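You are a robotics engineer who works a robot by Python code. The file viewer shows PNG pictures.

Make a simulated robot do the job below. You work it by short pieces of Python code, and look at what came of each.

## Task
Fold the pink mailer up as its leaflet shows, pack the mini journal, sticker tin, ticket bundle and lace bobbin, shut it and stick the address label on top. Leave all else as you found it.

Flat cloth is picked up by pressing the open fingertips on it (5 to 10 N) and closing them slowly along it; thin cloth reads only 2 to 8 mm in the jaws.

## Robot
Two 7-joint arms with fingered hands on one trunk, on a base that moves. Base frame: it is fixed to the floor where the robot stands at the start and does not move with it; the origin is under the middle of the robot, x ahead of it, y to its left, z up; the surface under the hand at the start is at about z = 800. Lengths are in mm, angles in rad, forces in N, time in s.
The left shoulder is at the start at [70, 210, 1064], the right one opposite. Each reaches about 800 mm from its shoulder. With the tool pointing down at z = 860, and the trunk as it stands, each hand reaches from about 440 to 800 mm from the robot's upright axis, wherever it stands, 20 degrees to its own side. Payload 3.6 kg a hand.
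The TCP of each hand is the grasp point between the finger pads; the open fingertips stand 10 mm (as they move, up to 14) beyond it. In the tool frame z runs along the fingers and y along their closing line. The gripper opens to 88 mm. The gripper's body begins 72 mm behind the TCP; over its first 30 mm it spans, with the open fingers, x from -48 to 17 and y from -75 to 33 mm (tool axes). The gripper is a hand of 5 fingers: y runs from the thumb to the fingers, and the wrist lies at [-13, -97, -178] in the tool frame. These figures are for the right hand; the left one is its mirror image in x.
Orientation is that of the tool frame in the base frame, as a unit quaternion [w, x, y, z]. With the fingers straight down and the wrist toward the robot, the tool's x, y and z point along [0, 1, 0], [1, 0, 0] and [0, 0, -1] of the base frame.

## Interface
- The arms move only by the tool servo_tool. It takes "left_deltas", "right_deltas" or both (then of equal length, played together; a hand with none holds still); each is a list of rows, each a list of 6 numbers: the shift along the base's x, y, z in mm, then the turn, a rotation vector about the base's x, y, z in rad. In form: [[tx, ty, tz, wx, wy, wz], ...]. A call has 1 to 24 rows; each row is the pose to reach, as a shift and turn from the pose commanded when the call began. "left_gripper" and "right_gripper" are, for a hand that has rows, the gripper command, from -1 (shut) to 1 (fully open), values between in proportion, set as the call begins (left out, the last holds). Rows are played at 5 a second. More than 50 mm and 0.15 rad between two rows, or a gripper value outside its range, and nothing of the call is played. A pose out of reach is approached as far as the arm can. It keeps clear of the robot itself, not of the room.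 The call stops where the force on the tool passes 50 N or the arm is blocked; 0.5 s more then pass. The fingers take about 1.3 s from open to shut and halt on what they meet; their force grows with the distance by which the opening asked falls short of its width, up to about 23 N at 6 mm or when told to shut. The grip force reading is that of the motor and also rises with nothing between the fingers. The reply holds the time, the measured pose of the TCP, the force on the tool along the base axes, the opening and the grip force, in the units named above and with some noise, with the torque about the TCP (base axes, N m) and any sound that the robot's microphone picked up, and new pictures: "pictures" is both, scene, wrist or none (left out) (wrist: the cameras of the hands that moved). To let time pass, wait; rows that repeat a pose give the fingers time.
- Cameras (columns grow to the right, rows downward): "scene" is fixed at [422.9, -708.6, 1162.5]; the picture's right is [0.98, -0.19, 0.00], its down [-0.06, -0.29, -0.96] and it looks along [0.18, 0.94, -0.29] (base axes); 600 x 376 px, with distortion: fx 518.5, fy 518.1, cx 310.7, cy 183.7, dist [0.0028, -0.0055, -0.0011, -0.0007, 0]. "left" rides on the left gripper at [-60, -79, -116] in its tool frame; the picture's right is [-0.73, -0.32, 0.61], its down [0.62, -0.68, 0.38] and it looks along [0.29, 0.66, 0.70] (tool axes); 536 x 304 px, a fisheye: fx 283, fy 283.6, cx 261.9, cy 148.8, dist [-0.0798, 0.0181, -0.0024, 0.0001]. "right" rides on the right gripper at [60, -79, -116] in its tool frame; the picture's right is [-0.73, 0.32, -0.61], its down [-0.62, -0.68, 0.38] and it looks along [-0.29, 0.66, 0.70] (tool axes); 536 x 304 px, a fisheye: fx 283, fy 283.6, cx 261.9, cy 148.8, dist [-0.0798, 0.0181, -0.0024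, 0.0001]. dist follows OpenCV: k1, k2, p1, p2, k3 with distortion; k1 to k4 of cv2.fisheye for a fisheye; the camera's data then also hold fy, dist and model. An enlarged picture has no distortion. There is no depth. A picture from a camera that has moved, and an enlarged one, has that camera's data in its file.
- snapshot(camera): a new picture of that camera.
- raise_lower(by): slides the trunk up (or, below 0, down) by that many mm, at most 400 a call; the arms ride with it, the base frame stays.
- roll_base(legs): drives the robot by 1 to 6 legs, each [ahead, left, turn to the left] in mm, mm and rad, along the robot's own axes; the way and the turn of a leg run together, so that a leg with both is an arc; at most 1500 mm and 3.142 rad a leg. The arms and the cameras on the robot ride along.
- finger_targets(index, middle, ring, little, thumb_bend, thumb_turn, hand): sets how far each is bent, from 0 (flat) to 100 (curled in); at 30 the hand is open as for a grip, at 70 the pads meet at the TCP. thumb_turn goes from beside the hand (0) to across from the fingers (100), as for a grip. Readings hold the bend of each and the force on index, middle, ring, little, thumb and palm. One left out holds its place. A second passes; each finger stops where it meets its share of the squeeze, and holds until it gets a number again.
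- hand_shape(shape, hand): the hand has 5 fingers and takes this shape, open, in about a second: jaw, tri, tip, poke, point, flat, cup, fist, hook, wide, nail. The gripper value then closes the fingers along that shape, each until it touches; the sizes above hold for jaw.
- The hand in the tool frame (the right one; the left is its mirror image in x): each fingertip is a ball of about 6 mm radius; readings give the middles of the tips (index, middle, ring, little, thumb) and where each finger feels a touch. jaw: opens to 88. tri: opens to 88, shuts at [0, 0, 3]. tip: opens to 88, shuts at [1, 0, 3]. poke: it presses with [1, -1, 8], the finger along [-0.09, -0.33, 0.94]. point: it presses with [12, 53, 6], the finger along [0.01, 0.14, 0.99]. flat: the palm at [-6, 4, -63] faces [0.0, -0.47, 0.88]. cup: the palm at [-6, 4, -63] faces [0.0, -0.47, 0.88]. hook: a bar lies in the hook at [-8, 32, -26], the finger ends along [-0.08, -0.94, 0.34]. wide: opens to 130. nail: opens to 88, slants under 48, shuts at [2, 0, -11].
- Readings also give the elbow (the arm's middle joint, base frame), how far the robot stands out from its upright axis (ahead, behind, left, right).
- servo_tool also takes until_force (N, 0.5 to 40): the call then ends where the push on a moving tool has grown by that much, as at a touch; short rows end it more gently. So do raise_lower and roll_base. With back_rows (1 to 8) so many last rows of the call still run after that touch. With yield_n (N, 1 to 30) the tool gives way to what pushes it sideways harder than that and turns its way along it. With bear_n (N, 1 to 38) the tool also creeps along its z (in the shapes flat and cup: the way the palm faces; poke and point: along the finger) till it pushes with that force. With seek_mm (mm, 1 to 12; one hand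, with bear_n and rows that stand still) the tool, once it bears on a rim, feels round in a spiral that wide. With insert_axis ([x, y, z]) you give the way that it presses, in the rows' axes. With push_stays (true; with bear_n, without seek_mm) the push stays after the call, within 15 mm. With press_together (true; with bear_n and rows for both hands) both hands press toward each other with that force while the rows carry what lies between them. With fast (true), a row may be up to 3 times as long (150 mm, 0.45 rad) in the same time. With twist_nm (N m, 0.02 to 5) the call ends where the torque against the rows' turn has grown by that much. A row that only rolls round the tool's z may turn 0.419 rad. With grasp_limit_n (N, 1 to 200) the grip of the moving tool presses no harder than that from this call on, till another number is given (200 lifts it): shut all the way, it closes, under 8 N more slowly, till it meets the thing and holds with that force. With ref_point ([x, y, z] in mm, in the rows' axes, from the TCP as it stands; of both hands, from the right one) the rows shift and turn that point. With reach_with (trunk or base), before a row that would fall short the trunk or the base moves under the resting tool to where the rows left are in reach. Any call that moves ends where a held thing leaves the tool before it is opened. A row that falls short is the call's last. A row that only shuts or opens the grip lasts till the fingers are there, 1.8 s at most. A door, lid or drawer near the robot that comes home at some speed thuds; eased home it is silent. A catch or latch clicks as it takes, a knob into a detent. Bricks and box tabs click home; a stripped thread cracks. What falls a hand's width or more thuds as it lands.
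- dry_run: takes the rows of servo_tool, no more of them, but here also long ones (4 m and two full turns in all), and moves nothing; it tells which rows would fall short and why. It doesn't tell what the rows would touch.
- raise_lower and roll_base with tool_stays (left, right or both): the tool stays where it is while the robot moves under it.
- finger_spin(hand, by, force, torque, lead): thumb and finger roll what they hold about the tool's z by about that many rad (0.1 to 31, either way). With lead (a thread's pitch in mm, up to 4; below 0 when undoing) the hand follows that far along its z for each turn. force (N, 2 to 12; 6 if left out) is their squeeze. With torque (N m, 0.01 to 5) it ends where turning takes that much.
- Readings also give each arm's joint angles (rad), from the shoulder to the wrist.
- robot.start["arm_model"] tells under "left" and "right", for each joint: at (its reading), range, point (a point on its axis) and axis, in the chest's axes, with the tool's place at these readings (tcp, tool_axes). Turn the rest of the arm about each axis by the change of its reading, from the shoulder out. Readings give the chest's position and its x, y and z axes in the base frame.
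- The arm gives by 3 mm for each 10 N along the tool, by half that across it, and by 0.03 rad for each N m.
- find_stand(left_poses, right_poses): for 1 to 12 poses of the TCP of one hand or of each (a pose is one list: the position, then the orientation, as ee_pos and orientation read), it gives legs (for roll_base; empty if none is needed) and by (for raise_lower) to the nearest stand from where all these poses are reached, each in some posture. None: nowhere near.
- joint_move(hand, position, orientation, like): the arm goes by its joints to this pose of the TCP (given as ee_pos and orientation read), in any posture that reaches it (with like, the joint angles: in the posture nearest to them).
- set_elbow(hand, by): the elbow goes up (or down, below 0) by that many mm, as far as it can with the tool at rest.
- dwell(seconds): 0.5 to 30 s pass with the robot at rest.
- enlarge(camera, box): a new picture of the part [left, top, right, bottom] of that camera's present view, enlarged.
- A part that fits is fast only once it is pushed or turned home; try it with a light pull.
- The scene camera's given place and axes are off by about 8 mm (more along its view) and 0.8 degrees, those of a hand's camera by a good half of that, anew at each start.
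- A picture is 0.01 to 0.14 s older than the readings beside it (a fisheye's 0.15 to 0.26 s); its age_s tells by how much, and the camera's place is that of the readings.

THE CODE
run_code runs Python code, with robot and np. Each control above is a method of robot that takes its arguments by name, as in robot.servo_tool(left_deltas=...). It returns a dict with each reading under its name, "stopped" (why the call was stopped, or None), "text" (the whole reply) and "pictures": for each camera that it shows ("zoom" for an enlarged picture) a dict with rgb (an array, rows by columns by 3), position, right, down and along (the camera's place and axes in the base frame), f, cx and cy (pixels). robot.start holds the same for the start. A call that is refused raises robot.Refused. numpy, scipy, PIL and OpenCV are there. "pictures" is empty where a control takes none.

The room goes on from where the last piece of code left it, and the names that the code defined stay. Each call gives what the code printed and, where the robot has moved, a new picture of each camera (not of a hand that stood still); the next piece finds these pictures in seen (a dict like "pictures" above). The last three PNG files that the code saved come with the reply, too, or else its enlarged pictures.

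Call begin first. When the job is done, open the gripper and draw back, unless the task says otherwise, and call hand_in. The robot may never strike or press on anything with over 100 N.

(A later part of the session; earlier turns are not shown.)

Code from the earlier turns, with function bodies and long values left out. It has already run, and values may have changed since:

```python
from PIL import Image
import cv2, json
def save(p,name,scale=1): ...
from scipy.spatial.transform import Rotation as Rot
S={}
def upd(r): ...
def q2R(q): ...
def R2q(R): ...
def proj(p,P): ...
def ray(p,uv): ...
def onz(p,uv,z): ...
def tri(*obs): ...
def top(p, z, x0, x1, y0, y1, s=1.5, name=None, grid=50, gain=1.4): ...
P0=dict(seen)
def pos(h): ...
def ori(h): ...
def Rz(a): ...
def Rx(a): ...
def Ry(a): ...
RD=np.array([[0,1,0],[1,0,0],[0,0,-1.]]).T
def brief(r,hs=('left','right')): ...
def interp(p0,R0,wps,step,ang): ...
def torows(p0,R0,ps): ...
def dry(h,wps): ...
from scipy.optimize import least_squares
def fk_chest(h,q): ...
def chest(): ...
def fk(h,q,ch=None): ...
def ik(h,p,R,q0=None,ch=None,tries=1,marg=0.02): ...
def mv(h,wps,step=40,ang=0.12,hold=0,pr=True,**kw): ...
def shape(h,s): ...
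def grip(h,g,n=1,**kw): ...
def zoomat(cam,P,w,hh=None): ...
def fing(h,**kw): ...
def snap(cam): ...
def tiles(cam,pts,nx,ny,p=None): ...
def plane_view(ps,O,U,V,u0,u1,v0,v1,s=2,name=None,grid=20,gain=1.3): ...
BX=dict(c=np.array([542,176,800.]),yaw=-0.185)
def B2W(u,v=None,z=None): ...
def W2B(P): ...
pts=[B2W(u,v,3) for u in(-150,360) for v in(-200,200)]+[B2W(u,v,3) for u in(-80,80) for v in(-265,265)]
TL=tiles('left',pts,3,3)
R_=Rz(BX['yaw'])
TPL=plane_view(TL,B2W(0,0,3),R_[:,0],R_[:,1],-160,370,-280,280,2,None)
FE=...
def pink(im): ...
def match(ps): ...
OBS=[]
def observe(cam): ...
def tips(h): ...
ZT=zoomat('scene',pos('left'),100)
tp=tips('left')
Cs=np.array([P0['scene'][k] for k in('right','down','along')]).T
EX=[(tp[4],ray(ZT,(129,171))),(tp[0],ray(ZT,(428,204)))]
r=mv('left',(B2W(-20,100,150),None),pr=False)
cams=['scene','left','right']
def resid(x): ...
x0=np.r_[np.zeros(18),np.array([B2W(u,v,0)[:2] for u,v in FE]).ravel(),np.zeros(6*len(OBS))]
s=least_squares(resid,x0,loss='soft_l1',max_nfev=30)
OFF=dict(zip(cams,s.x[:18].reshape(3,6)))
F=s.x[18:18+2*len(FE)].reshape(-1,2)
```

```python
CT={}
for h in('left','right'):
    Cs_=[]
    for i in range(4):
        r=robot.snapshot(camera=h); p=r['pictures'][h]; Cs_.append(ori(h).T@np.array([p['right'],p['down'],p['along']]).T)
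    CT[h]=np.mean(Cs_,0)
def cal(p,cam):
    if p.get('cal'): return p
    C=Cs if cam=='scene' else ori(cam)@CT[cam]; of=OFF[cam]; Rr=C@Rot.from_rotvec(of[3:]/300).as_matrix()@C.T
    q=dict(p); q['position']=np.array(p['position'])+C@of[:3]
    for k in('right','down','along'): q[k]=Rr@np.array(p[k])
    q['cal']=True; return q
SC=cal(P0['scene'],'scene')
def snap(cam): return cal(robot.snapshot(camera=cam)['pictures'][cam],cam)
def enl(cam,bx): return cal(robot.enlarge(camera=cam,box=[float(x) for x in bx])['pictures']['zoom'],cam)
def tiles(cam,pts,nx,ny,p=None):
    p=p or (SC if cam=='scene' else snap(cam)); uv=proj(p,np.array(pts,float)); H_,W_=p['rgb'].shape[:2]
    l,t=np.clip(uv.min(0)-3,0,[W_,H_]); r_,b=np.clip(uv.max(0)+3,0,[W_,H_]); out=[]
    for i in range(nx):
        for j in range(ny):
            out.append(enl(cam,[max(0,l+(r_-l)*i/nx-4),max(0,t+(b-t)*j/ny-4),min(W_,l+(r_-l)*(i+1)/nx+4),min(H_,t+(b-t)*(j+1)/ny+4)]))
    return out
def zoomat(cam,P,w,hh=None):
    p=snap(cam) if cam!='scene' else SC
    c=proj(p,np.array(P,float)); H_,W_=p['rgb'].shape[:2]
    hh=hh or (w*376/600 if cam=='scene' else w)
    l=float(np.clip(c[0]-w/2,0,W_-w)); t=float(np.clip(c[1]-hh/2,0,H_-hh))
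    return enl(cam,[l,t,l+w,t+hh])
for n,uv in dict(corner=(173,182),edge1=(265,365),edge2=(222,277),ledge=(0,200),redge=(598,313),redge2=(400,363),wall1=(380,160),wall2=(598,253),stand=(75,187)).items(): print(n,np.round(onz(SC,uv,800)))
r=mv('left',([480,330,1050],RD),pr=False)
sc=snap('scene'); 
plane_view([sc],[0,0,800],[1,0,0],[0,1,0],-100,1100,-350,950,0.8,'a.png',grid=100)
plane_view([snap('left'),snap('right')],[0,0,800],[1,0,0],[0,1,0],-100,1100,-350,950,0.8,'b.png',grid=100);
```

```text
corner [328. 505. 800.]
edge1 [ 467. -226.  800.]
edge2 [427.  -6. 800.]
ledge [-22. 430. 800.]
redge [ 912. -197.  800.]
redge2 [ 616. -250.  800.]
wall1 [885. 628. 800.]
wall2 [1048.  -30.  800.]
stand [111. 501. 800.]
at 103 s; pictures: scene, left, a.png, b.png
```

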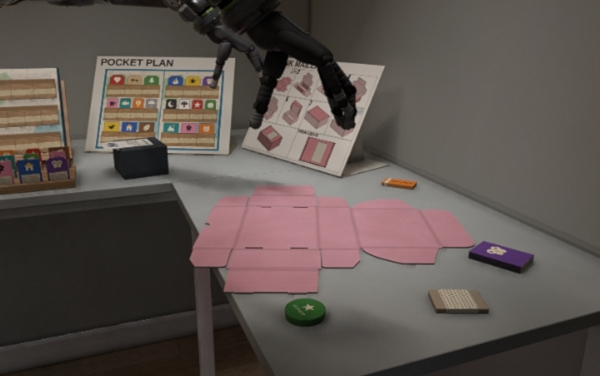

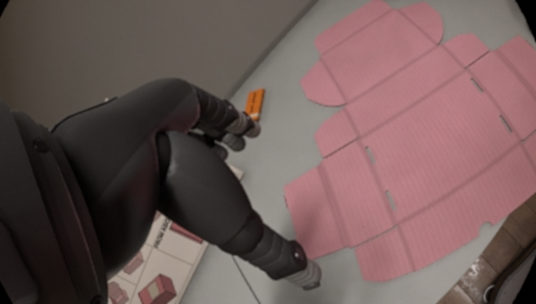

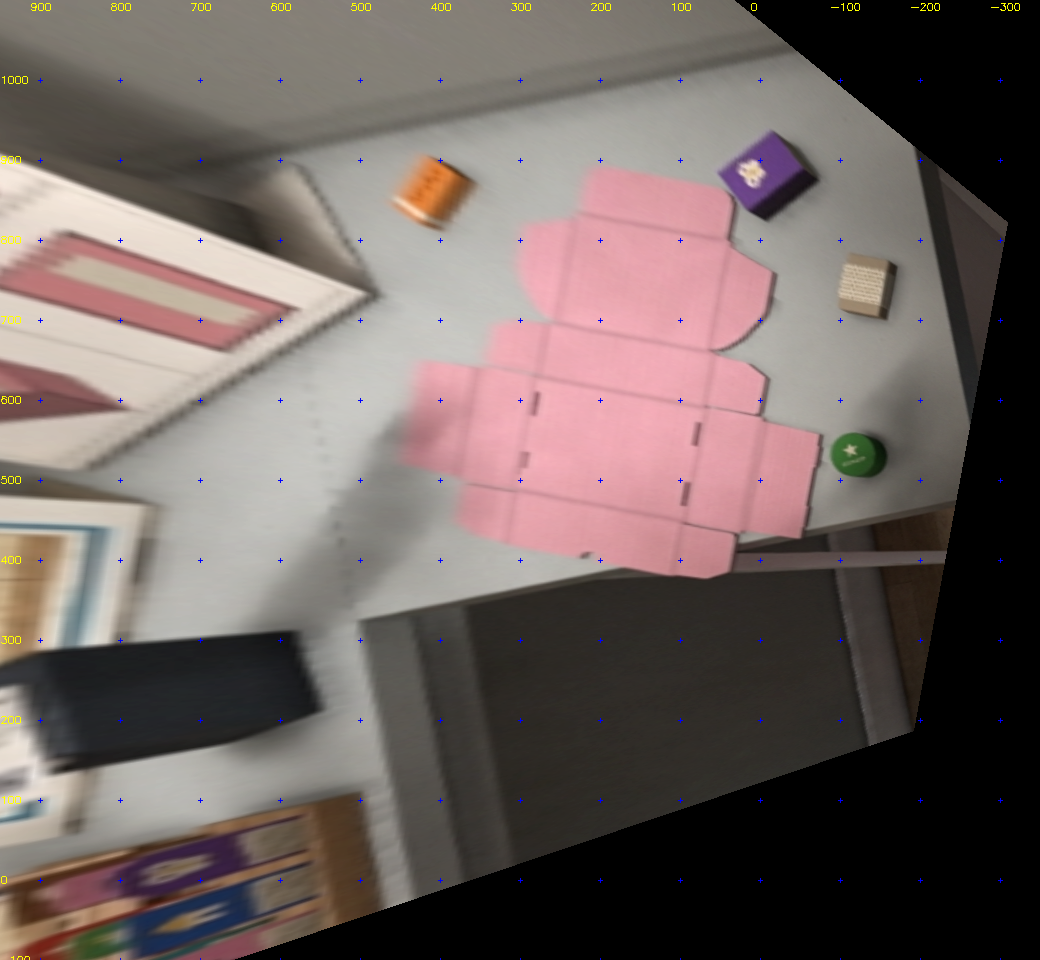

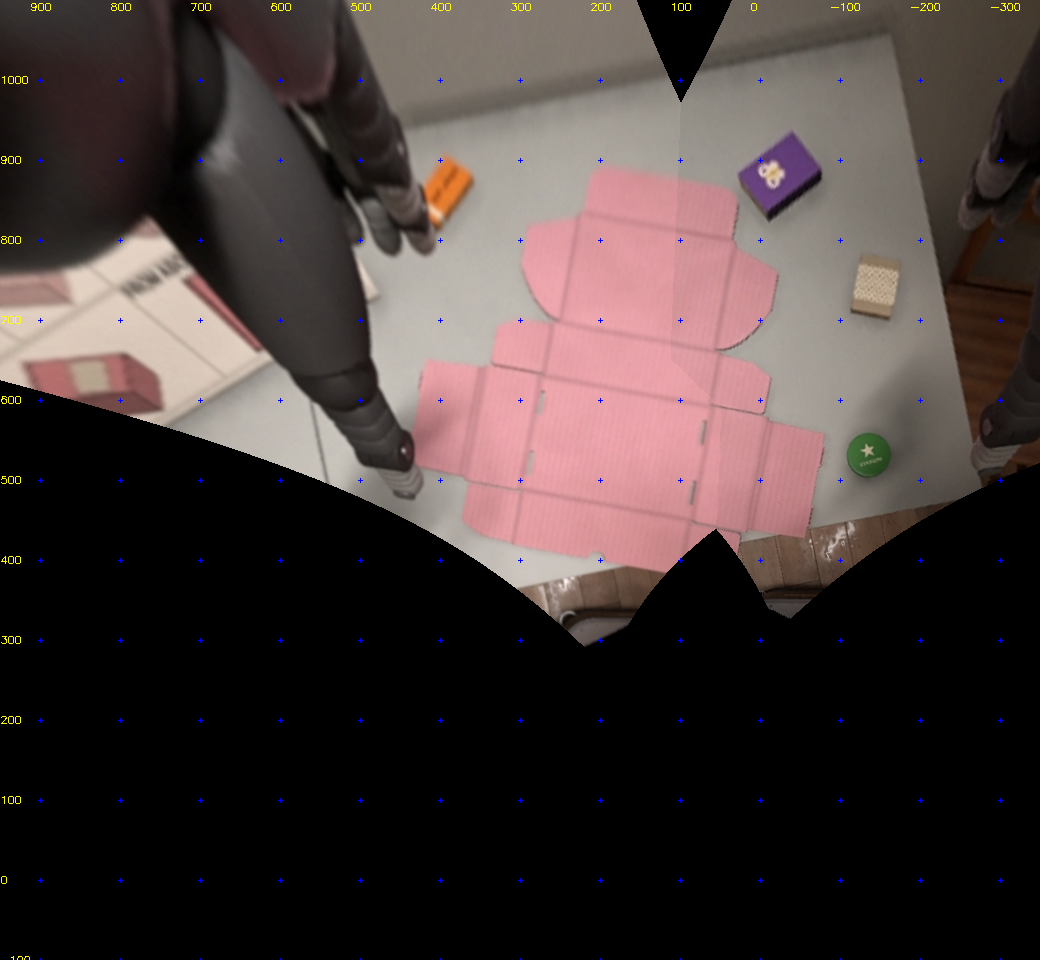

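```python
TY=0.188; T0=np.array([426,0,800.])
def T2W(a,b,z): return T0+Rz(TY)@np.array([a,b,z],float)
def W2T(P): return Rz(TY).T@(np.array(P,float)-T0)
# box model: panel -> (parent, hinge point(u,v), hinge axis, polygon in flat uv)
def mir(P): return [(u,-v) for u,v in P]
PAN={'base':(None,None,None,[(-71.3,-108.5),(71.3,-108.5),(71.3,108.5),(-71.3,108.5)]),
'front':('base',(-71.3,0),(0,1,0),[(-71.3,-105.5),(-71.3,105.5),(-140.3,105.5),(-140.3,10),(-130,0),(-140.3,-10),(-140.3,-105.5)]),
'back':('base',(71.3,0),(0,-1,0),[(71.3,-105.5),(71.3,105.5),(139.5,105.5),(139.5,-105.5)]),
'lid':('back',(139.5,0),(0,-1,0),[(139.5,-96.8),(139.5,96.8),(278,96.8),(278,-96.8)]),
'tuck':('lid',(278,0),(0,-1,0),[(278,-92.3),(278,92.3),(320,92.3),(335,87),(342,72),(342,-72),(335,-87),(320,-92.3)])}
for s_,sg in(('L',1),('R',-1)):
    m=(lambda P:P) if sg>0 else mir; ax=(sg,0,0)
    PAN['fear'+s_]=('front',(0,sg*105),ax,m([(-74.5,105),(-74.5,168),(-78,172),(-123,172),(-135.5,146),(-138.5,105)]))
    PAN['bear'+s_]=('back',(0,sg*105),ax,m([(74.5,105),(74.5,168),(78,172),(123,172),(135,146),(138,105)]))
    PAN['side'+s_]=('base',(0,sg*108.5),ax,m([(-72.7,108.5),(72.7,108.5),(72.7,177),(-72.7,177)]))
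    PAN['strip'+s_]=('side'+s_,(0,sg*177),ax,m([(-68.5,177),(68.5,177),(68.5,183.5),(-68.5,183.5)]))
    PAN['inner'+s_]=('strip'+s_,(0,sg*183.5),ax,m([(-68.5,183.5),(68.5,183.5),(66,250.5),(50,250.5),(49,253),(26,253),(25,250.5),(-25,250.5),(-26,253),(-49,253),(-50,250.5),(-66,250.5)]))
    PAN['wing'+s_]=('lid',(0,sg*96.5),ax,m([(141,96.5),(144,109),(155,127),(175,144),(200,157),(251,157),(271,100),(271,96.5)]))
ANG={k:0. for k in PAN}
def ptf(name,A=None):
    A=ANG if A is None else A
    par,hp,ax,_=PAN[name]
    if par is None: return np.eye(3),np.zeros(3)
    R,t=ptf(par,A); Ri=Rot.from_rotvec(np.array(ax)*np.radians(A[name])).as_matrix(); p=np.array([hp[0],hp[1],1.4])
    return R@Ri, R@(p-Ri@p)+t
def pp(name,u,v,n=0,A=None):
    "box-frame point of flat (u,v) on a panel, n mm off its mid-plane toward the inside"
    R,t=ptf(name,A); return R@np.array([u,v,1.4+n])+t
def overlay(p,name=None,A=None,scale=1.5,gain=1.4,n=1.4,only=None):
    im=cv2.resize(np.clip(p['rgb']*gain,0,255).astype('uint8'),None,fx=scale,fy=scale,interpolation=cv2.INTER_CUBIC)
    for k in (only or PAN):
        P=np.array([B2W(pp(k,u,v,n,A)) for u,v in PAN[k][3]]); P=np.vstack([P,P[:1]])
        Q=np.vstack([np.linspace(P[i],P[i+1],6) for i in range(len(P)-1)])
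        uv=(proj(p,Q)+0.5)*scale-0.5
        cv2.polylines(im,[np.round(uv*16).astype('int32')],False,(0,255,255),1,cv2.LINE_AA,4)
    if name: Image.fromarray(im).save(name)
    return im
BX['c']=B2W(-1-3.0,-3+4.3,0); BX['yaw']+=-0.003
r=upd(robot.roll_base(legs=[[-68,31,0.188]])); brief(r); print(S['robot x, y, heading'],W2T(np.r_[S['robot x, y, heading'][:2],0]),W2T(BX['c']))
overlay(zoomat('scene',B2W(80,0,0),330),'a.png');
```

```text
t=104.6 stopped=None
 left p=[341.2, 436.2, 1047.7] F=[0.1, 0.2, -0.2] gap=87.8 gf=0.1 ff=[0.1, 0.1, 0.0, 0.1, 0.0, 0.1]
 right p=[469.3, -25.1, 1057.7] F=[0.1, 0.2, 0.7] gap=85.0 gf=0.0 ff=[0.1, 0.0, 0.1, 0.0, 0.1, 0.0]
[-68.9, 22.2, 0.187] [-482.03079826  114.3029288  -800.        ] [143.59829326 153.88736776   0.        ]
at 105 s; pictures: scene, right, left, a.png
```

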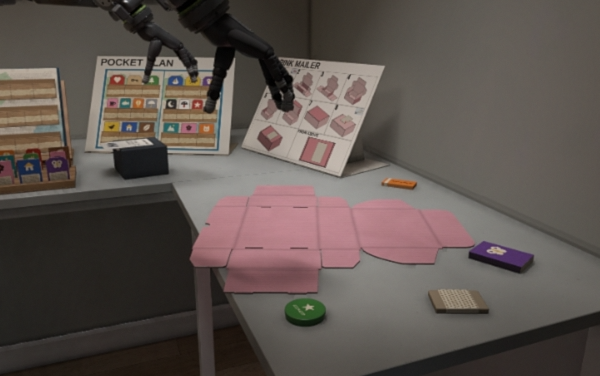

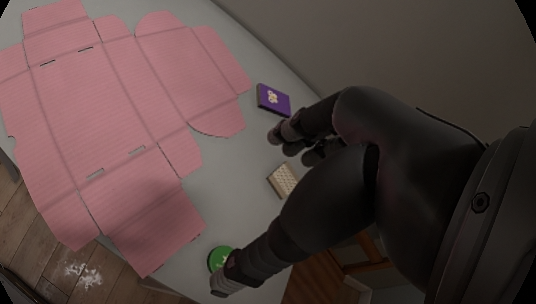

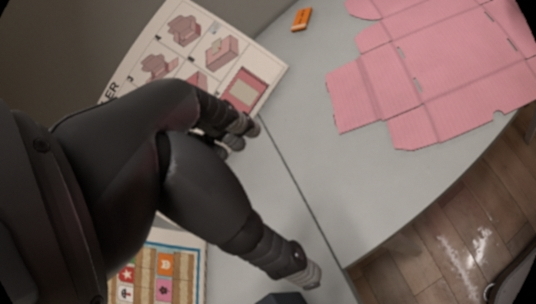

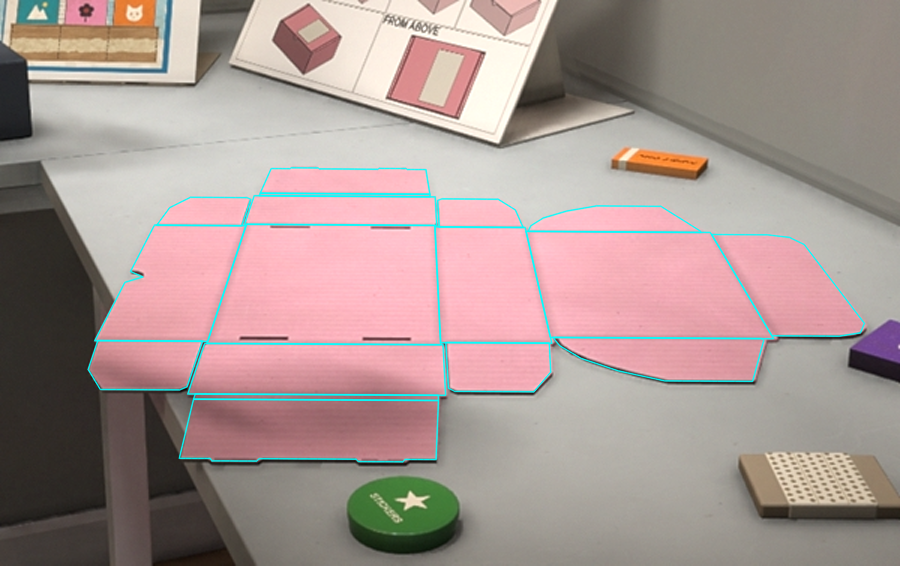

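```python
def RB(yaw=0,pitch=0,roll=0,base=None):
    "degrees; yaw about z from box heading, pitch tilts fingers forward, roll about the hand's heading"
    return Rz((BX['yaw'] if base is None else base)+np.radians(yaw))@Ry(-np.radians(pitch))@Rx(np.radians(roll))@RD
r=mv('right',(T2W(60,-150,220),RB(0,base=TY)),pr=False)
r=mv('left',[(B2W(0,60,120),RB(-45,-1.4)),(B2W(0,30,20),None)])
r=mv('left',(B2W(0,30,5),None),step=3,until_force=3)
p0,R0=pos('left'),ori('left'); rel=W2B(p0); rel[2]=p0[2]-800
c1=T2W(52,160,0); dy=TY-BX['yaw']
r=mv('left',(p0,None),hold=3,bear_n=6)
p0=pos('left'); rel[2]=p0[2]-800
r=mv('left',(c1+Rz(TY)@rel,Rz(dy)@R0),step=6,ang=0.03,bear_n=6)
BX['c']=c1;BX['yaw']=TY
overlay(zoomat('scene',B2W(80,0,0),330),'a.png');
```

```text
t=109.8 stopped=None
 left p=[544.8, 207.3, 817.8] F=[-0.2, 0.2, 0.1] gap=87.8 gf=0.0 ff=[0.1, 0.1, 0.0, 0.0, 0.1, 0.1]
  left joints allow a turn about the tool's z of: [0.0, -0.175]
t=111.3 stopped=stopped in row 5 (left hand): the force on the tool changed by as much as was asked; the commanded pose now lies on the row's line, as far along as the tool got
 left p=[544.9, 207.2, 813.2] F=[-0.4, -0.1, 0.9] gap=87.7 gf=0.0 ff=[0.0, 0.7, 0.0, 0.0, 0.0, 0.0]
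  left joints allow a turn about the tool's z of: [0.0, -0.175] | stopped in row 5 (left hand): the force on the tool changed by as much as was asked; the commanded pose now lies on the row's line, as far along as the tool got
t=112.4 stopped=None
 left p=[545.3, 208.0, 811.6] F=[-0.7, 0.7, 4.6] gap=87.8 gf=0.1 ff=[0.0, 3.7, 0.1, 0.1, 0.0, 0.0]
  left joints allow a turn about the tool's z of: [0.0, -0.175]
t=116.6 stopped=None
 left p=[442.6, 194.6, 813.0] F=[2.1, 0.7, 5.3] gap=88.2 gf=0.0 ff=[0.0, 5.0, 0.1, 0.0, 0.1, 0.1]
  left joints allow a turn about the tool's z of: [0.0, -2.443]
at 117 s; pictures: scene, right, left, a.png
```

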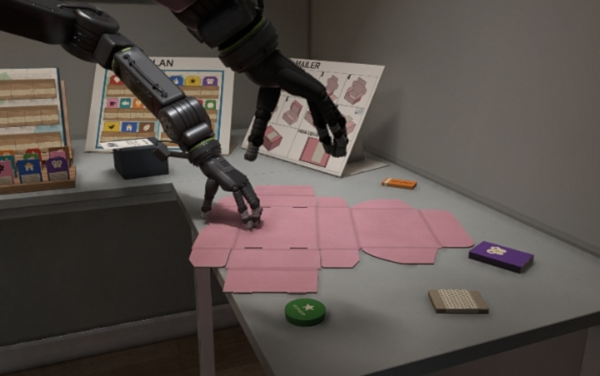

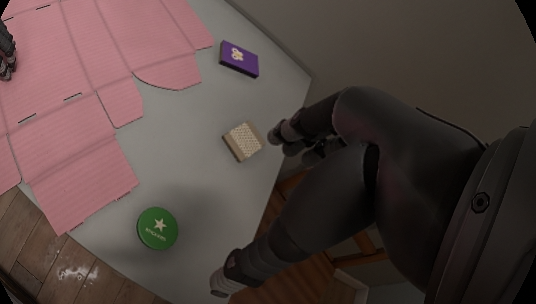

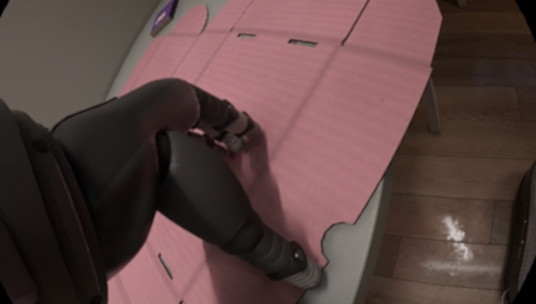

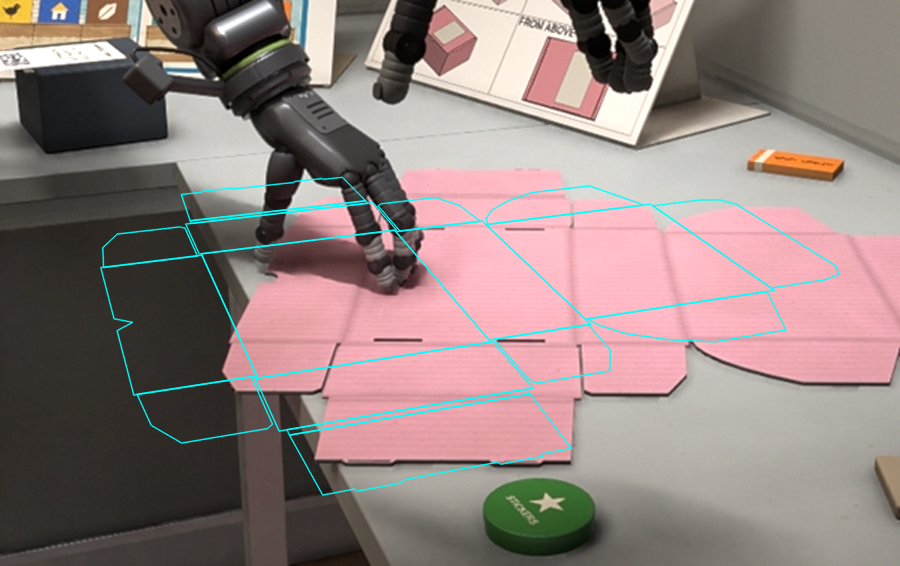

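```python
BX['c']=T2W(143.6,153.9,0); BX['yaw']=-0.188
r=mv('left',(pos('left')+[0,0,40],None),pr=False)
shape('left','wide'); grip('left',1,2); print(S['left_fingertips'])
r=mv('left',[(B2W(0,20,30),RB(-40,1.3)),(B2W(0,20,8),None)]); print(np.round(tips('left'),1))
r=mv('left',(B2W(0,20,-12),None),step=3,until_force=3); print(np.round(tips('left'),1))
r=mv('left',(pos('left'),None),hold=3,bear_n=8); print(S['left_touch'],S['left_fingertips'])
p0,R0=pos('left'),ori('left')
r=mv('left',(p0+Rz(TY)@[-20,0,0],Rz(0.08)@R0),step=4,ang=0.02,bear_n=8)
overlay(zoomat('scene',B2W(80,0,0),330),'a.png');
```

```text
[[-5.0, 70.1, -12.6], [8.6, 70.8, -11.2], [23.3, 70.5, -13.8], [39.0, 66.5, -32.2], [-1.5, -70.9, -13.4]]
t=120.2 stopped=None
 left p=[542.1, 196.9, 808.4] F=[-0.1, 0.3, 0.0] gap=129.9 gf=0.1 ff=[0.1, 0.0, 0.0, 0.1, 0.0, 0.0]
  left joints allow a turn about the tool's z of: [0.175, -0.175]
[[582.4 139.7 822.5]
 [593.4 147.7 821.1]
 [604.6 157.3 823.6]
 [614.  170.6 841.9]
 [495.9 251.1 820.3]]
t=122.1 stopped=stopped in row 7 (left hand): the force on the tool changed by as much as was asked; the commanded pose now lies on the row's line, as far along as the tool got
 left p=[542.6, 196.8, 795.3] F=[-0.5, 0.2, 1.6] gap=130.0 gf=0.0 ff=[0.0, 0.4, 0.0, 0.0, 1.1, 0.0]
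  left joints allow a turn about the tool's z of: [0.175, -0.175] | stopped in row 7 (left hand): the force on the tool changed by as much as was asked; the commanded pose now lies on the row's line, as far along as the tool got
[[582.9 139.5 809.1]
 [593.9 147.6 807.8]
 [605.1 157.1 810.4]
 [614.5 170.4 828.8]
 [497.6 252.1 807.8]]
t=123.1 stopped=None
 left p=[542.6, 196.9, 794.9] F=[-0.7, 1.6, 8.2] gap=130.0 gf=0.1 ff=[0.0, 2.5, 0.0, 0.1, 5.7, 0.0]
  left joints allow a turn about the tool's z of: [0.0, -0.175]
[None, [7.8, 74.9, -6.1], None, None, [0.0, -70.5, -8.6]] [[-5.0, 70.1, -12.6], [9.4, 71.0, -11.6], [23.3, 70.5, -13.8], [39.0, 66.5, -32.2], [0.2, -70.4, -12.8]]
t=124.8 stopped=None
 left p=[524.3, 193.4, 795.9] F=[2.5, 0.6, 7.0] gap=130.0 gf=0.0 ff=[0.0, 2.6, 0.0, 0.0, 4.0, 0.0]
  left joints allow a turn about the tool's z of: [0.349, 0.0]
at 125 s; pictures: scene, left, a.png
```

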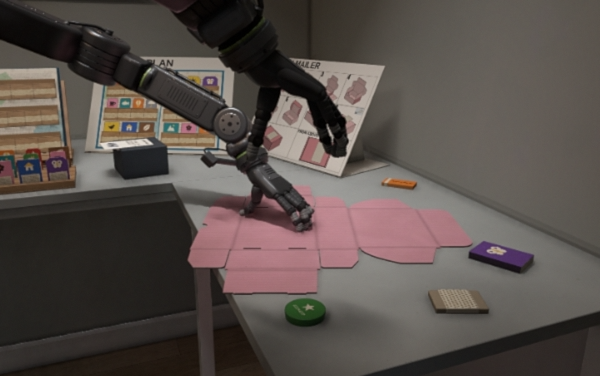

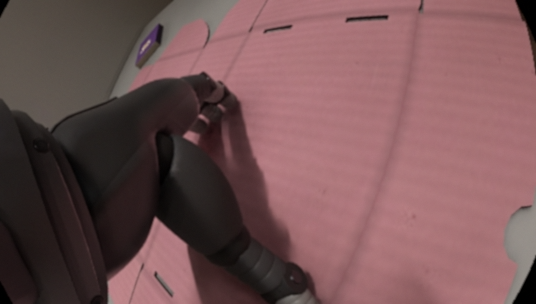

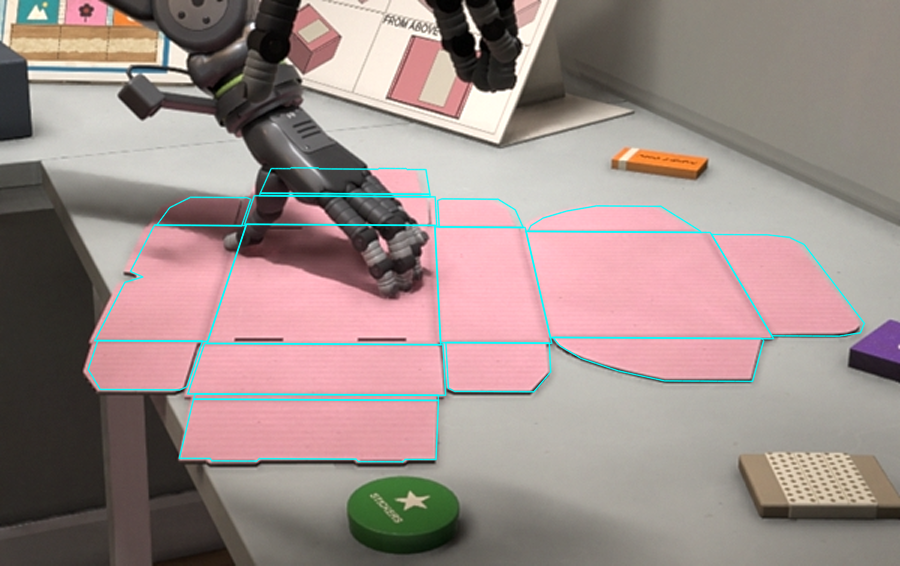

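```python
r=mv('left',(pos('left')+[0,0,60],None),pr=False)
def mv2(wl,wr,step=40,ang=0.12,hold=0,pr=True,**kw):
    st={h:(pos(h),ori(h)) for h in('left','right')}; W={'left':wl if isinstance(wl,list) else [wl],'right':wr if isinstance(wr,list) else [wr]}
    assert len(W['left'])==len(W['right'])
    ps={'left':[],'right':[]}; cur=dict(st)
    for i in range(len(W['left'])):
        tg={h:(cur[h][0] if W[h][i][0] is None else np.array(W[h][i][0],float),cur[h][1] if W[h][i][1] is None else W[h][i][1]) for h in W}
        n=max(len(interp(*cur[h],[tg[h]],step,ang)) for h in W)
        for h in W:
            rv=Rot.from_matrix(tg[h][1]@cur[h][1].T).as_rotvec()
            ps[h]+=[(cur[h][0]+(tg[h][0]-cur[h][0])*k/n,Rot.from_rotvec(rv*k/n).as_matrix()@cur[h][1]) for k in range(1,n+1)]
        cur=tg
    for h in W: ps[h]+=[ps[h][-1]]*hold
    while ps['left']:
        a={}
        for h in W:
            ch,ps[h]=ps[h][:24],ps[h][24:]; a[h+'_deltas']=torows(*st[h],ch); st[h]=ch[-1]
        r=upd(robot.servo_tool(**a,**kw))
        if r['stopped']: break
    if pr: brief(r)
    return r
def tipat(h,i,P,R,tip=None):
    "TCP pose that puts fingertip i at P with orientation R"
    t=np.array(S[h+'_fingertips'][i] if tip is None else tip); return (np.array(P)-R@t,R)
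def fit(obs,free=('x','y','yaw'),pr=True):
    "obs: (pic,panel,u,v,n,(px,py)); free: pose params and panel angle names"
    c0,y0=BX['c'].copy(),BX['yaw']; A0=dict(ANG)
    def setx(x):
        BX['c']=c0.copy();BX['yaw']=y0
        for k,val in zip(free,x):
            if k=='x':BX['c'][0]+=val
            elif k=='y':BX['c'][1]+=val
            elif k=='z':BX['c'][2]+=val
            elif k=='yaw':BX['yaw']+=val/100
            else: ANG[k]=A0[k]+val
    def f(x):
        setx(x); out=[]
        for p,pan,u,v,n,px in obs:
            o,d=ray(p,px); out+=list(np.cross(d,B2W(pp(pan,u,v,n))-o))
        return np.r_[out,0.002*x]
    s=least_squares(f,np.zeros(len(free))); setx(s.x)
    if pr: print('box T',np.round(W2T(BX['c']),1),'yaw-TY %.1f deg'%np.degrees(BX['yaw']-TY),{k:round(ANG[k],1) for k in free if k in ANG},'res',np.round(np.linalg.norm(s.fun[:3*len(obs)].reshape(-1,3),axis=1),1))
shape('left','poke'); shape('right','poke')
BX['c']=B2W(-4.5,0,0); BX['yaw']+=0.012
Rl,Rr=RB(-10),RB(20)
r=mv2([tipat('left',0,B2W(88,187,90),Rl),tipat('left',0,B2W(88,187,20),Rl)],[tipat('right',0,B2W(88,-187,90),Rr),tipat('right',0,B2W(88,-187,20),Rr)],hold=1)
print(W2B(tips('left')[0]),W2B(tips('right')[0]))
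overlay(zoomat('scene',B2W(80,0,0),330),'a.png');
```

```text
t=131.1 stopped=None
 left p=[608.7, 291.1, 877.6] F=[0.2, -1.0, 0.3] gap=0.0 gf=0.1 ff=[0.1, 0.0, 0.0, 0.1, 0.1, 0.0]
 right p=[560.2, -62.5, 935.1] F=[-0.3, -0.5, -0.1] gap=0.0 gf=0.1 ff=[0.0, 0.0, 0.0, 0.0, 0.0, 0.0]
  left hand out of reach, approached as far as the arm can: row 4 (row 4: the arm is stretched; short by 8.0 mm and 0.017 rad) | left joints allow a turn about the tool's z of: [0.0, 0.0] | right joints allow a turn about the tool's z of: [1.571, -0.349]
[ 49.97550787 121.73991399  75.56471141] [  68.10122026 -230.82148595  132.49767928]
at 131 s; pictures: scene, right, left, a.png
```

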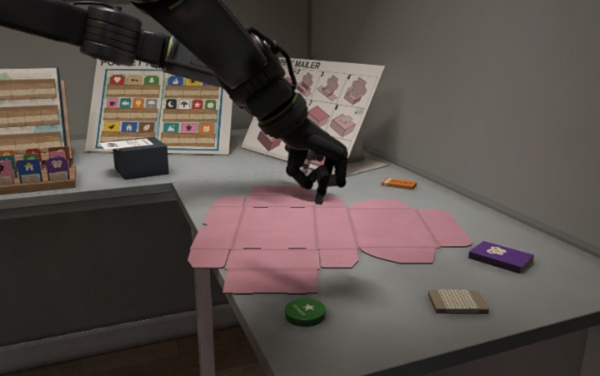

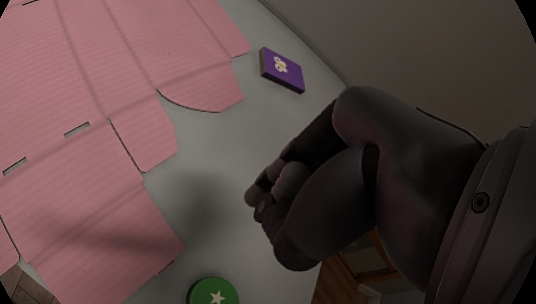

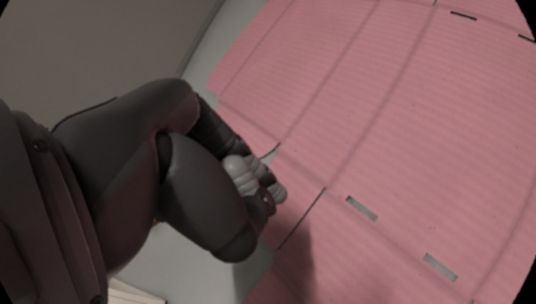

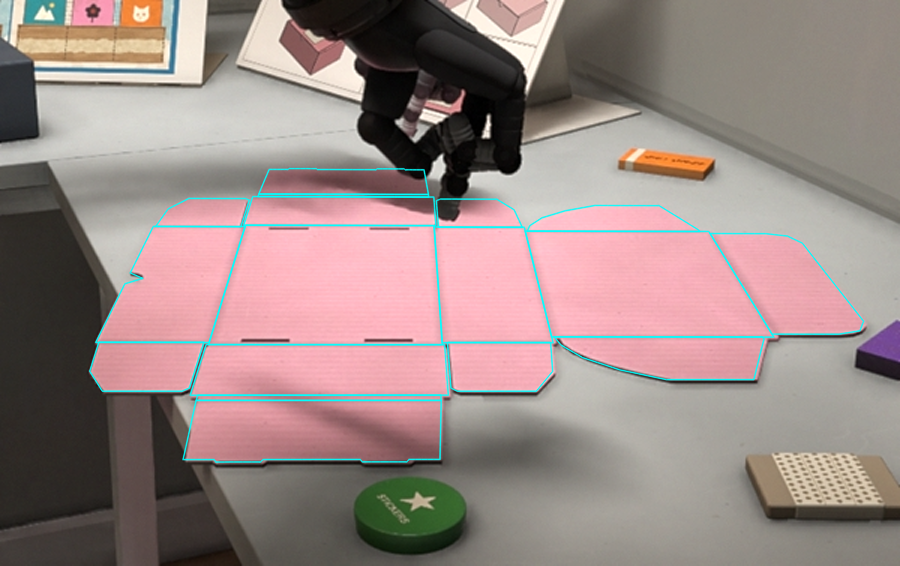

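```python
def short(r): return 'out of reach' in r['text'] or 'fall short' in r['text']
def brief(r,hs=('left','right')):
    s='t=%.1f'%r.get('time_s',-1)
    for h in hs:
        s+='\n %s B=%s F=%s gap=%s ff=%s q=%s'%(h,np.round(W2B(pos(h)),1),np.round(Rz(BX['yaw']).T@S[h+'_force'],1),S.get(h+'_finger_gap'),S.get(h+'_finger forces'),np.round(S[h+'_joint angles'],2))
    ex=[l for l in r['text'].split('\n') if not any(l.startswith(k) for k in ('left_','right_','time_s','trunk tr','robot x','stands out','chest ','left joints','right joints'))]
    if ex: s+='\n  '+' | '.join(ex)
    print(s)
def mv(h,wps,step=40,ang=0.12,hold=0,pr=True,**kw):
    if isinstance(wps,tuple): wps=[wps]
    p0,R0=pos(h),ori(h); ps=interp(p0,R0,wps,step,ang); ps+= [ps[-1]]*hold
    if 'g' in kw: kw[h+'_gripper']=kw.pop('g')
    while ps:
        ch,ps=ps[:24],ps[24:]
        r=upd(robot.servo_tool(**{h+'_deltas':torows(p0,R0,ch)},**kw))
        p0,R0=ch[-1]
        if r['stopped'] or short(r): break
    if pr or short(r): brief(r,(h,))
    if short(r): raise RuntimeError('short')
    return r
r=upd(robot.raise_lower(by=-80,tool_stays='both')); brief(r)
Rl,Rr=RB(-5,18),RB(20,18)
r=mv2([tipat('left',0,B2W(88,187,90),Rl),tipat('left',0,B2W(88,187,20),Rl)],[tipat('right',0,B2W(88,-187,90),Rr),tipat('right',0,B2W(88,-187,20),Rr)],hold=1)
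print(W2B(tips('left')[0]),W2B(tips('right')[0]),S['chest position'])
overlay(zoomat('scene',B2W(80,0,0),330),'a.png');
```

```text
t=132.9
 left B=[ 52.1 122.7  78.3] F=[ 1.2  0.  -0.3] gap=0.0 ff=[0.0, 0.0, 0.1, 0.0, 0.0, 0.1] q=[ 1.44  0.34 -1.64  0.71  1.86 -0.79 -0.47]
 right B=[  68.  -231.4  136.4] F=[ 0.7  0.9 -1.3] gap=0.0 ff=[0.0, 0.0, 0.0, 0.0, 0.0, 0.1] q=[ 1.87  0.78 -2.09  1.73  1.11 -0.9   1.2 ]
t=134.9
 left B=[ 92.7 189.2  41.2] F=[ 0.2  0.6 -0.3] gap=0.0 ff=[0.0, 0.0, 0.1, 0.0, 0.0, 0.0] q=[ 1.28  0.15 -1.33  0.16  2.11 -0.55 -0.97]
 right B=[  85.6 -190.    20.9] F=[ 0.2  1.  -0.5] gap=0.0 ff=[0.0, 0.0, 0.0, 0.0, 0.0, 0.1] q=[ 1.51  0.65 -2.08  1.63  0.28 -0.85  1.8 ]
  left hand out of reach, approached as far as the arm can: row 6 (row 6: the arm is stretched; short by 20.0 mm and 0.0 rad)
[ 89.24853423 186.37262167  39.44854682] [  86.25585308 -187.53644607   18.64126146] [-66.2, 25.7, 1144.0]
at 135 s; pictures: scene, right, left, a.png
```

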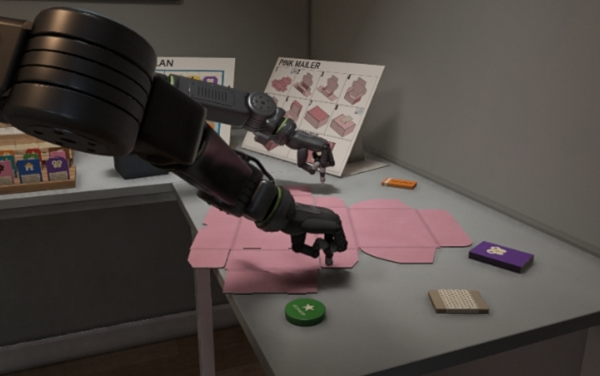

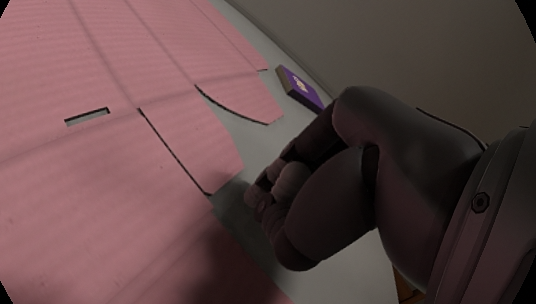

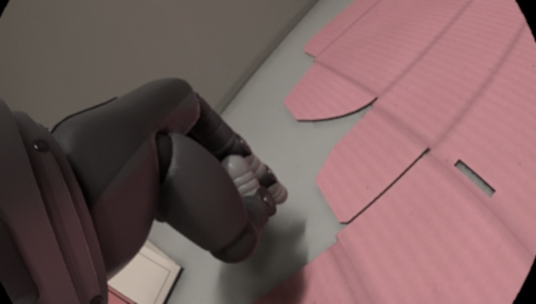

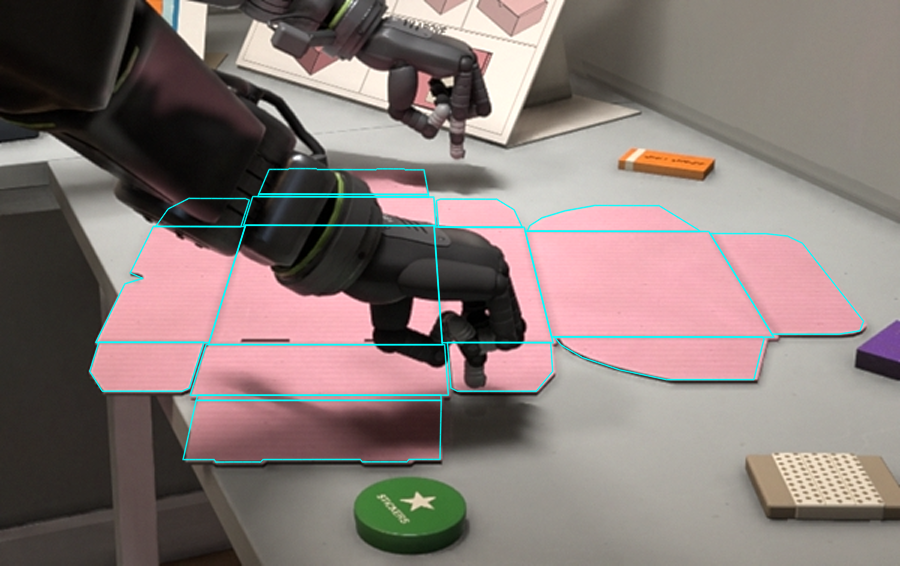

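```python
r=upd(robot.raise_lower(by=-60,tool_stays='both'))
Rl,Rr=RB(15,20),RB(20,18)
r=mv2([tipat('left',0,B2W(85,184,16),Rl)],[tipat('right',0,B2W(85,-184,16),Rr)],hold=1)
for h in('left','right'):
    r=mv(h,(pos(h)+[0,0,-16],None),step=3,until_force=2); print(W2B(tips(h)[0]))
overlay(zoomat('scene',B2W(80,0,0),330),'a.png');
```

```text
t=136.6
 left B=[ 93.5 189.5  38.5] F=[-0.5  0.1 -0.9] gap=0.0 ff=[0.0, 0.0, 0.0, 0.0, 0.0, 0.0] q=[ 1.3   0.1  -1.3   0.05  2.11 -0.57 -1.01]
 right B=[  85.8 -189.3   19.8] F=[-0.   0.7 -0.1] gap=0.0 ff=[0.0, 0.0, 0.0, 0.0, 0.0, 0.1] q=[ 1.52  0.66 -2.06  1.64  0.3  -0.86  1.77]
  left hand out of reach, approached as far as the arm can: row 1 (row 1: joint 4 at its end (1 is at the shoulder); short by 7.0 mm and 0.105 rad)
t=138.7
 left B=[ 92.6 186.8  22.8] F=[-0.5  0.3  0.2] gap=0.0 ff=[0.1, 0.1, 0.0, 0.1, 0.1, 0.0] q=[ 1.26  0.19 -1.38  0.24  2.09 -0.5  -0.88]
[ 89.18669407 183.98133739  21.05743902]
t=140.6
 right B=[  85.2 -189.3    7.9] F=[ 0.2 -0.1 -0.4] gap=0.0 ff=[0.2, 0.0, 0.1, 0.1, 0.0, 0.0] q=[ 1.49  0.65 -2.05  1.62  0.28 -0.86  1.78]
  stopped in row 6 (right hand): the force on the tool changed by as much as was asked; the commanded pose now lies on the row's line, as far along as the tool got
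[  85.41449282 -187.05711072    6.12064233]
at 141 s; pictures: scene, right, left, a.png
```

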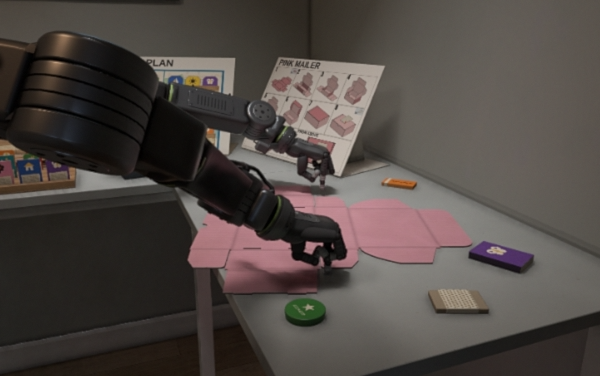

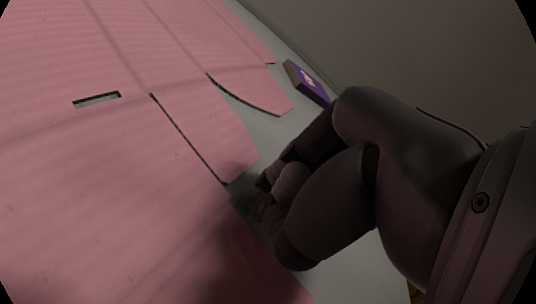

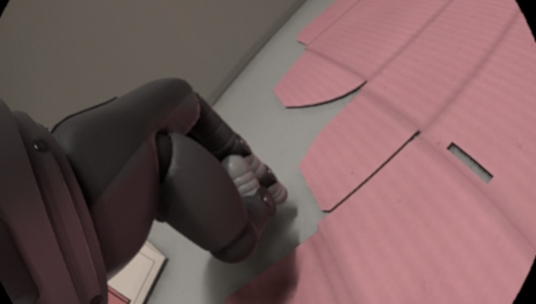

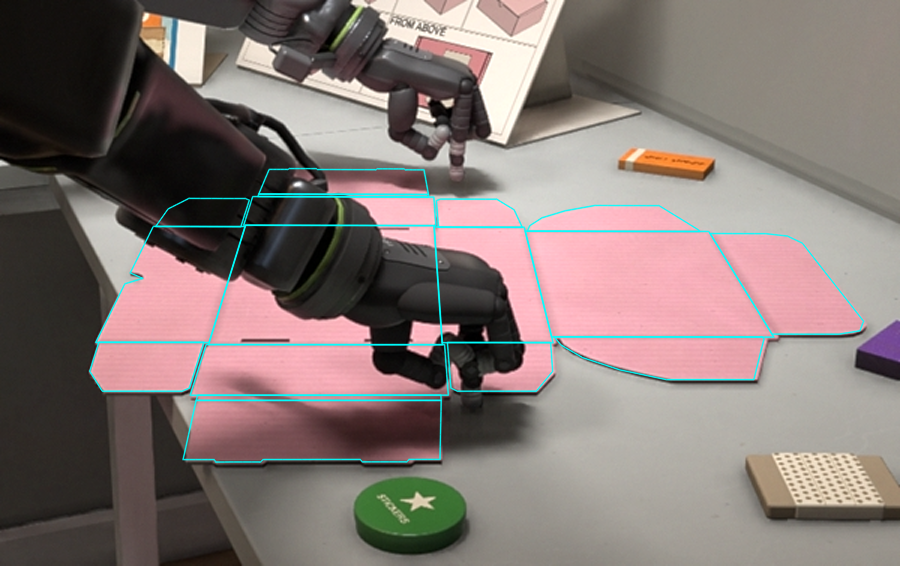

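```python
print(S['chest position'])
r=mv('right',(pos('right')+[0,0,90],None),pr=False)
r=mv('left',(pos('left')+Rz(TY)@[-30,0,90],None))
r=upd(robot.raise_lower(by=-60)); brief(r); print(S['chest position'])
Rl,Rr=RB(15,20),RB(20,12)
r=mv2([tipat('left',0,B2W(85,184,16),Rl)],[tipat('right',0,B2W(85,-184,16),Rr)],hold=1)
for h in('left','right'):
    r=mv(h,(pos(h)+[0,0,-16],None),step=3,until_force=2); print(W2B(tips(h)[0]))
print(S['chest position'],S['left_elbow'],S['right_elbow'])
```

```text
[-65.9, 25.8, 1132.7]
t=143.1
 left B=[ 61.2 176.5 111.5] F=[ 0.  -0.6  0.3] gap=0.0 ff=[0.0, 0.0, 0.0, 0.1, 0.0, 0.0] q=[ 1.55  0.56 -1.83  1.02  1.7  -0.38  0.01]
t=144.4
 left B=[ 61.2 176.8  54.7] F=[0.  0.3 0.1] gap=0.0 ff=[0.0, 0.0, 0.0, 0.0, 0.0, 0.0] q=[ 1.55  0.56 -1.82  1.02  1.7  -0.38  0.  ]
 right B=[  85.7 -191.9   38. ] F=[-0.2  0.1  0.6] gap=0.0 ff=[0.0, 0.0, 0.1, 0.0, 0.1, 0.0] q=[ 1.69  0.72 -2.04  1.76  0.5  -0.91  1.62]
[-67.1, 25.1, 1073.7]
t=146.6
 left B=[ 88.1 187.6  15.5] F=[0.3 0.4 0. ] gap=0.0 ff=[0.1, 0.1, 0.1, 0.0, 0.1, 0.0] q=[ 1.51  0.42 -1.95  0.92  0.88 -0.4   1.07]
 right B=[  85.3 -185.    15.7] F=[-0.4  0.2  0.1] gap=0.0 ff=[0.1, 0.0, 0.0, 0.0, 0.1, 0.0] q=[ 1.67  0.67 -2.05  1.67  0.64 -0.87  1.54]
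t=148.2
 left B=[ 87.6 185.5   7.6] F=[-0.8 -0.1  0.6] gap=0.0 ff=[0.8, 0.0, 0.0, 0.0, 0.0, 0.0] q=[ 1.49  0.42 -1.93  0.91  0.85 -0.39  1.08]
  stopped in row 6 (left hand): the force on the tool changed by as much as was asked; the commanded pose now lies on the row's line, as far along as the tool got
[ 88.56551906 183.21161355   4.85416149]
t=149.8
 right B=[  86.1 -184.6    8.6] F=[-0.2 -1.3  0.6] gap=0.0 ff=[0.1, 0.0, 0.2, 0.1, 0.1, 0.0] q=[ 1.65  0.67 -2.04  1.66  0.62 -0.87  1.55]
  stopped in row 5 (right hand): the force on the tool changed by as much as was asked; the commanded pose now lies on the row's line, as far along as the tool got
[  84.89802653 -182.94509471    6.34163599]
[-66.9, 25.0, 1073.7] [225.7, 398.0, 1041.6] [324.7, -288.1, 1085.1]
at 150 s; pictures: scene, right, left
```

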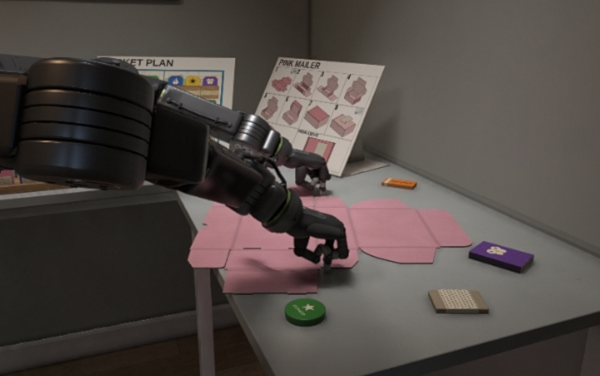

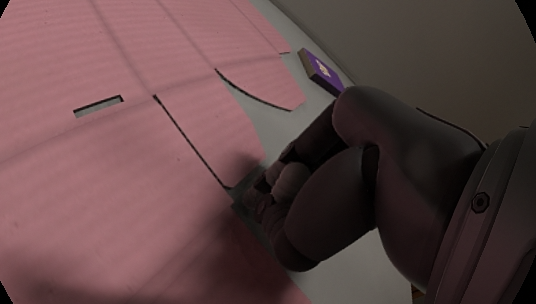

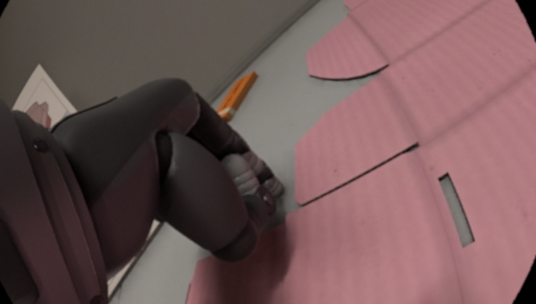

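```python
c0,y0=BX['c'].copy(),BX['yaw']; c1=T2W(50,160,0)
zl,zr=tips('left')[0][2]-800,tips('right')[0][2]-800
def pullwp(f):
    c=c0+(c1-c0)*f; y=y0+(TY-y0)*f
    return tipat('left',0,c+Rz(y)@[77.5,178,zl],Rl),tipat('right',0,c+Rz(y)@[77.5,-178,zr],Rr),c,y
W=[pullwp(f) for f in(0,0.25,0.5)]
r=mv2([w[0] for w in W],[w[1] for w in W],step=6,bear_n=2)
BX['c'],BX['yaw']=W[-1][2:]
print(W2B(tips('left')[0]),W2B(tips('right')[0]),S['left_elbow'])
overlay(zoomat('scene',B2W(80,0,0),330),'a.png');
```

```text
t=153.7
 left B=[ -2.7 178.6   7.7] F=[0.8 1.1 2.4] gap=0.0 ff=[3.0, 0.0, 0.1, 0.1, 0.0, 0.0] q=[ 1.45  0.75 -1.81  1.48  0.46 -0.63  1.33]
 right B=[  66.5 -176.9    8.1] F=[ 0.9 -0.6  2.6] gap=0.0 ff=[3.1, 0.0, 0.1, 0.0, 0.1, 0.0] q=[ 1.64  0.66 -2.02  1.72  0.59 -0.93  1.59]
[ 75.37401678 179.96021254   5.67569421] [  77.72746506 -177.93518874    5.20750066] [161.0, 477.8, 1037.0]
at 154 s; pictures: scene, right, left, a.png
```

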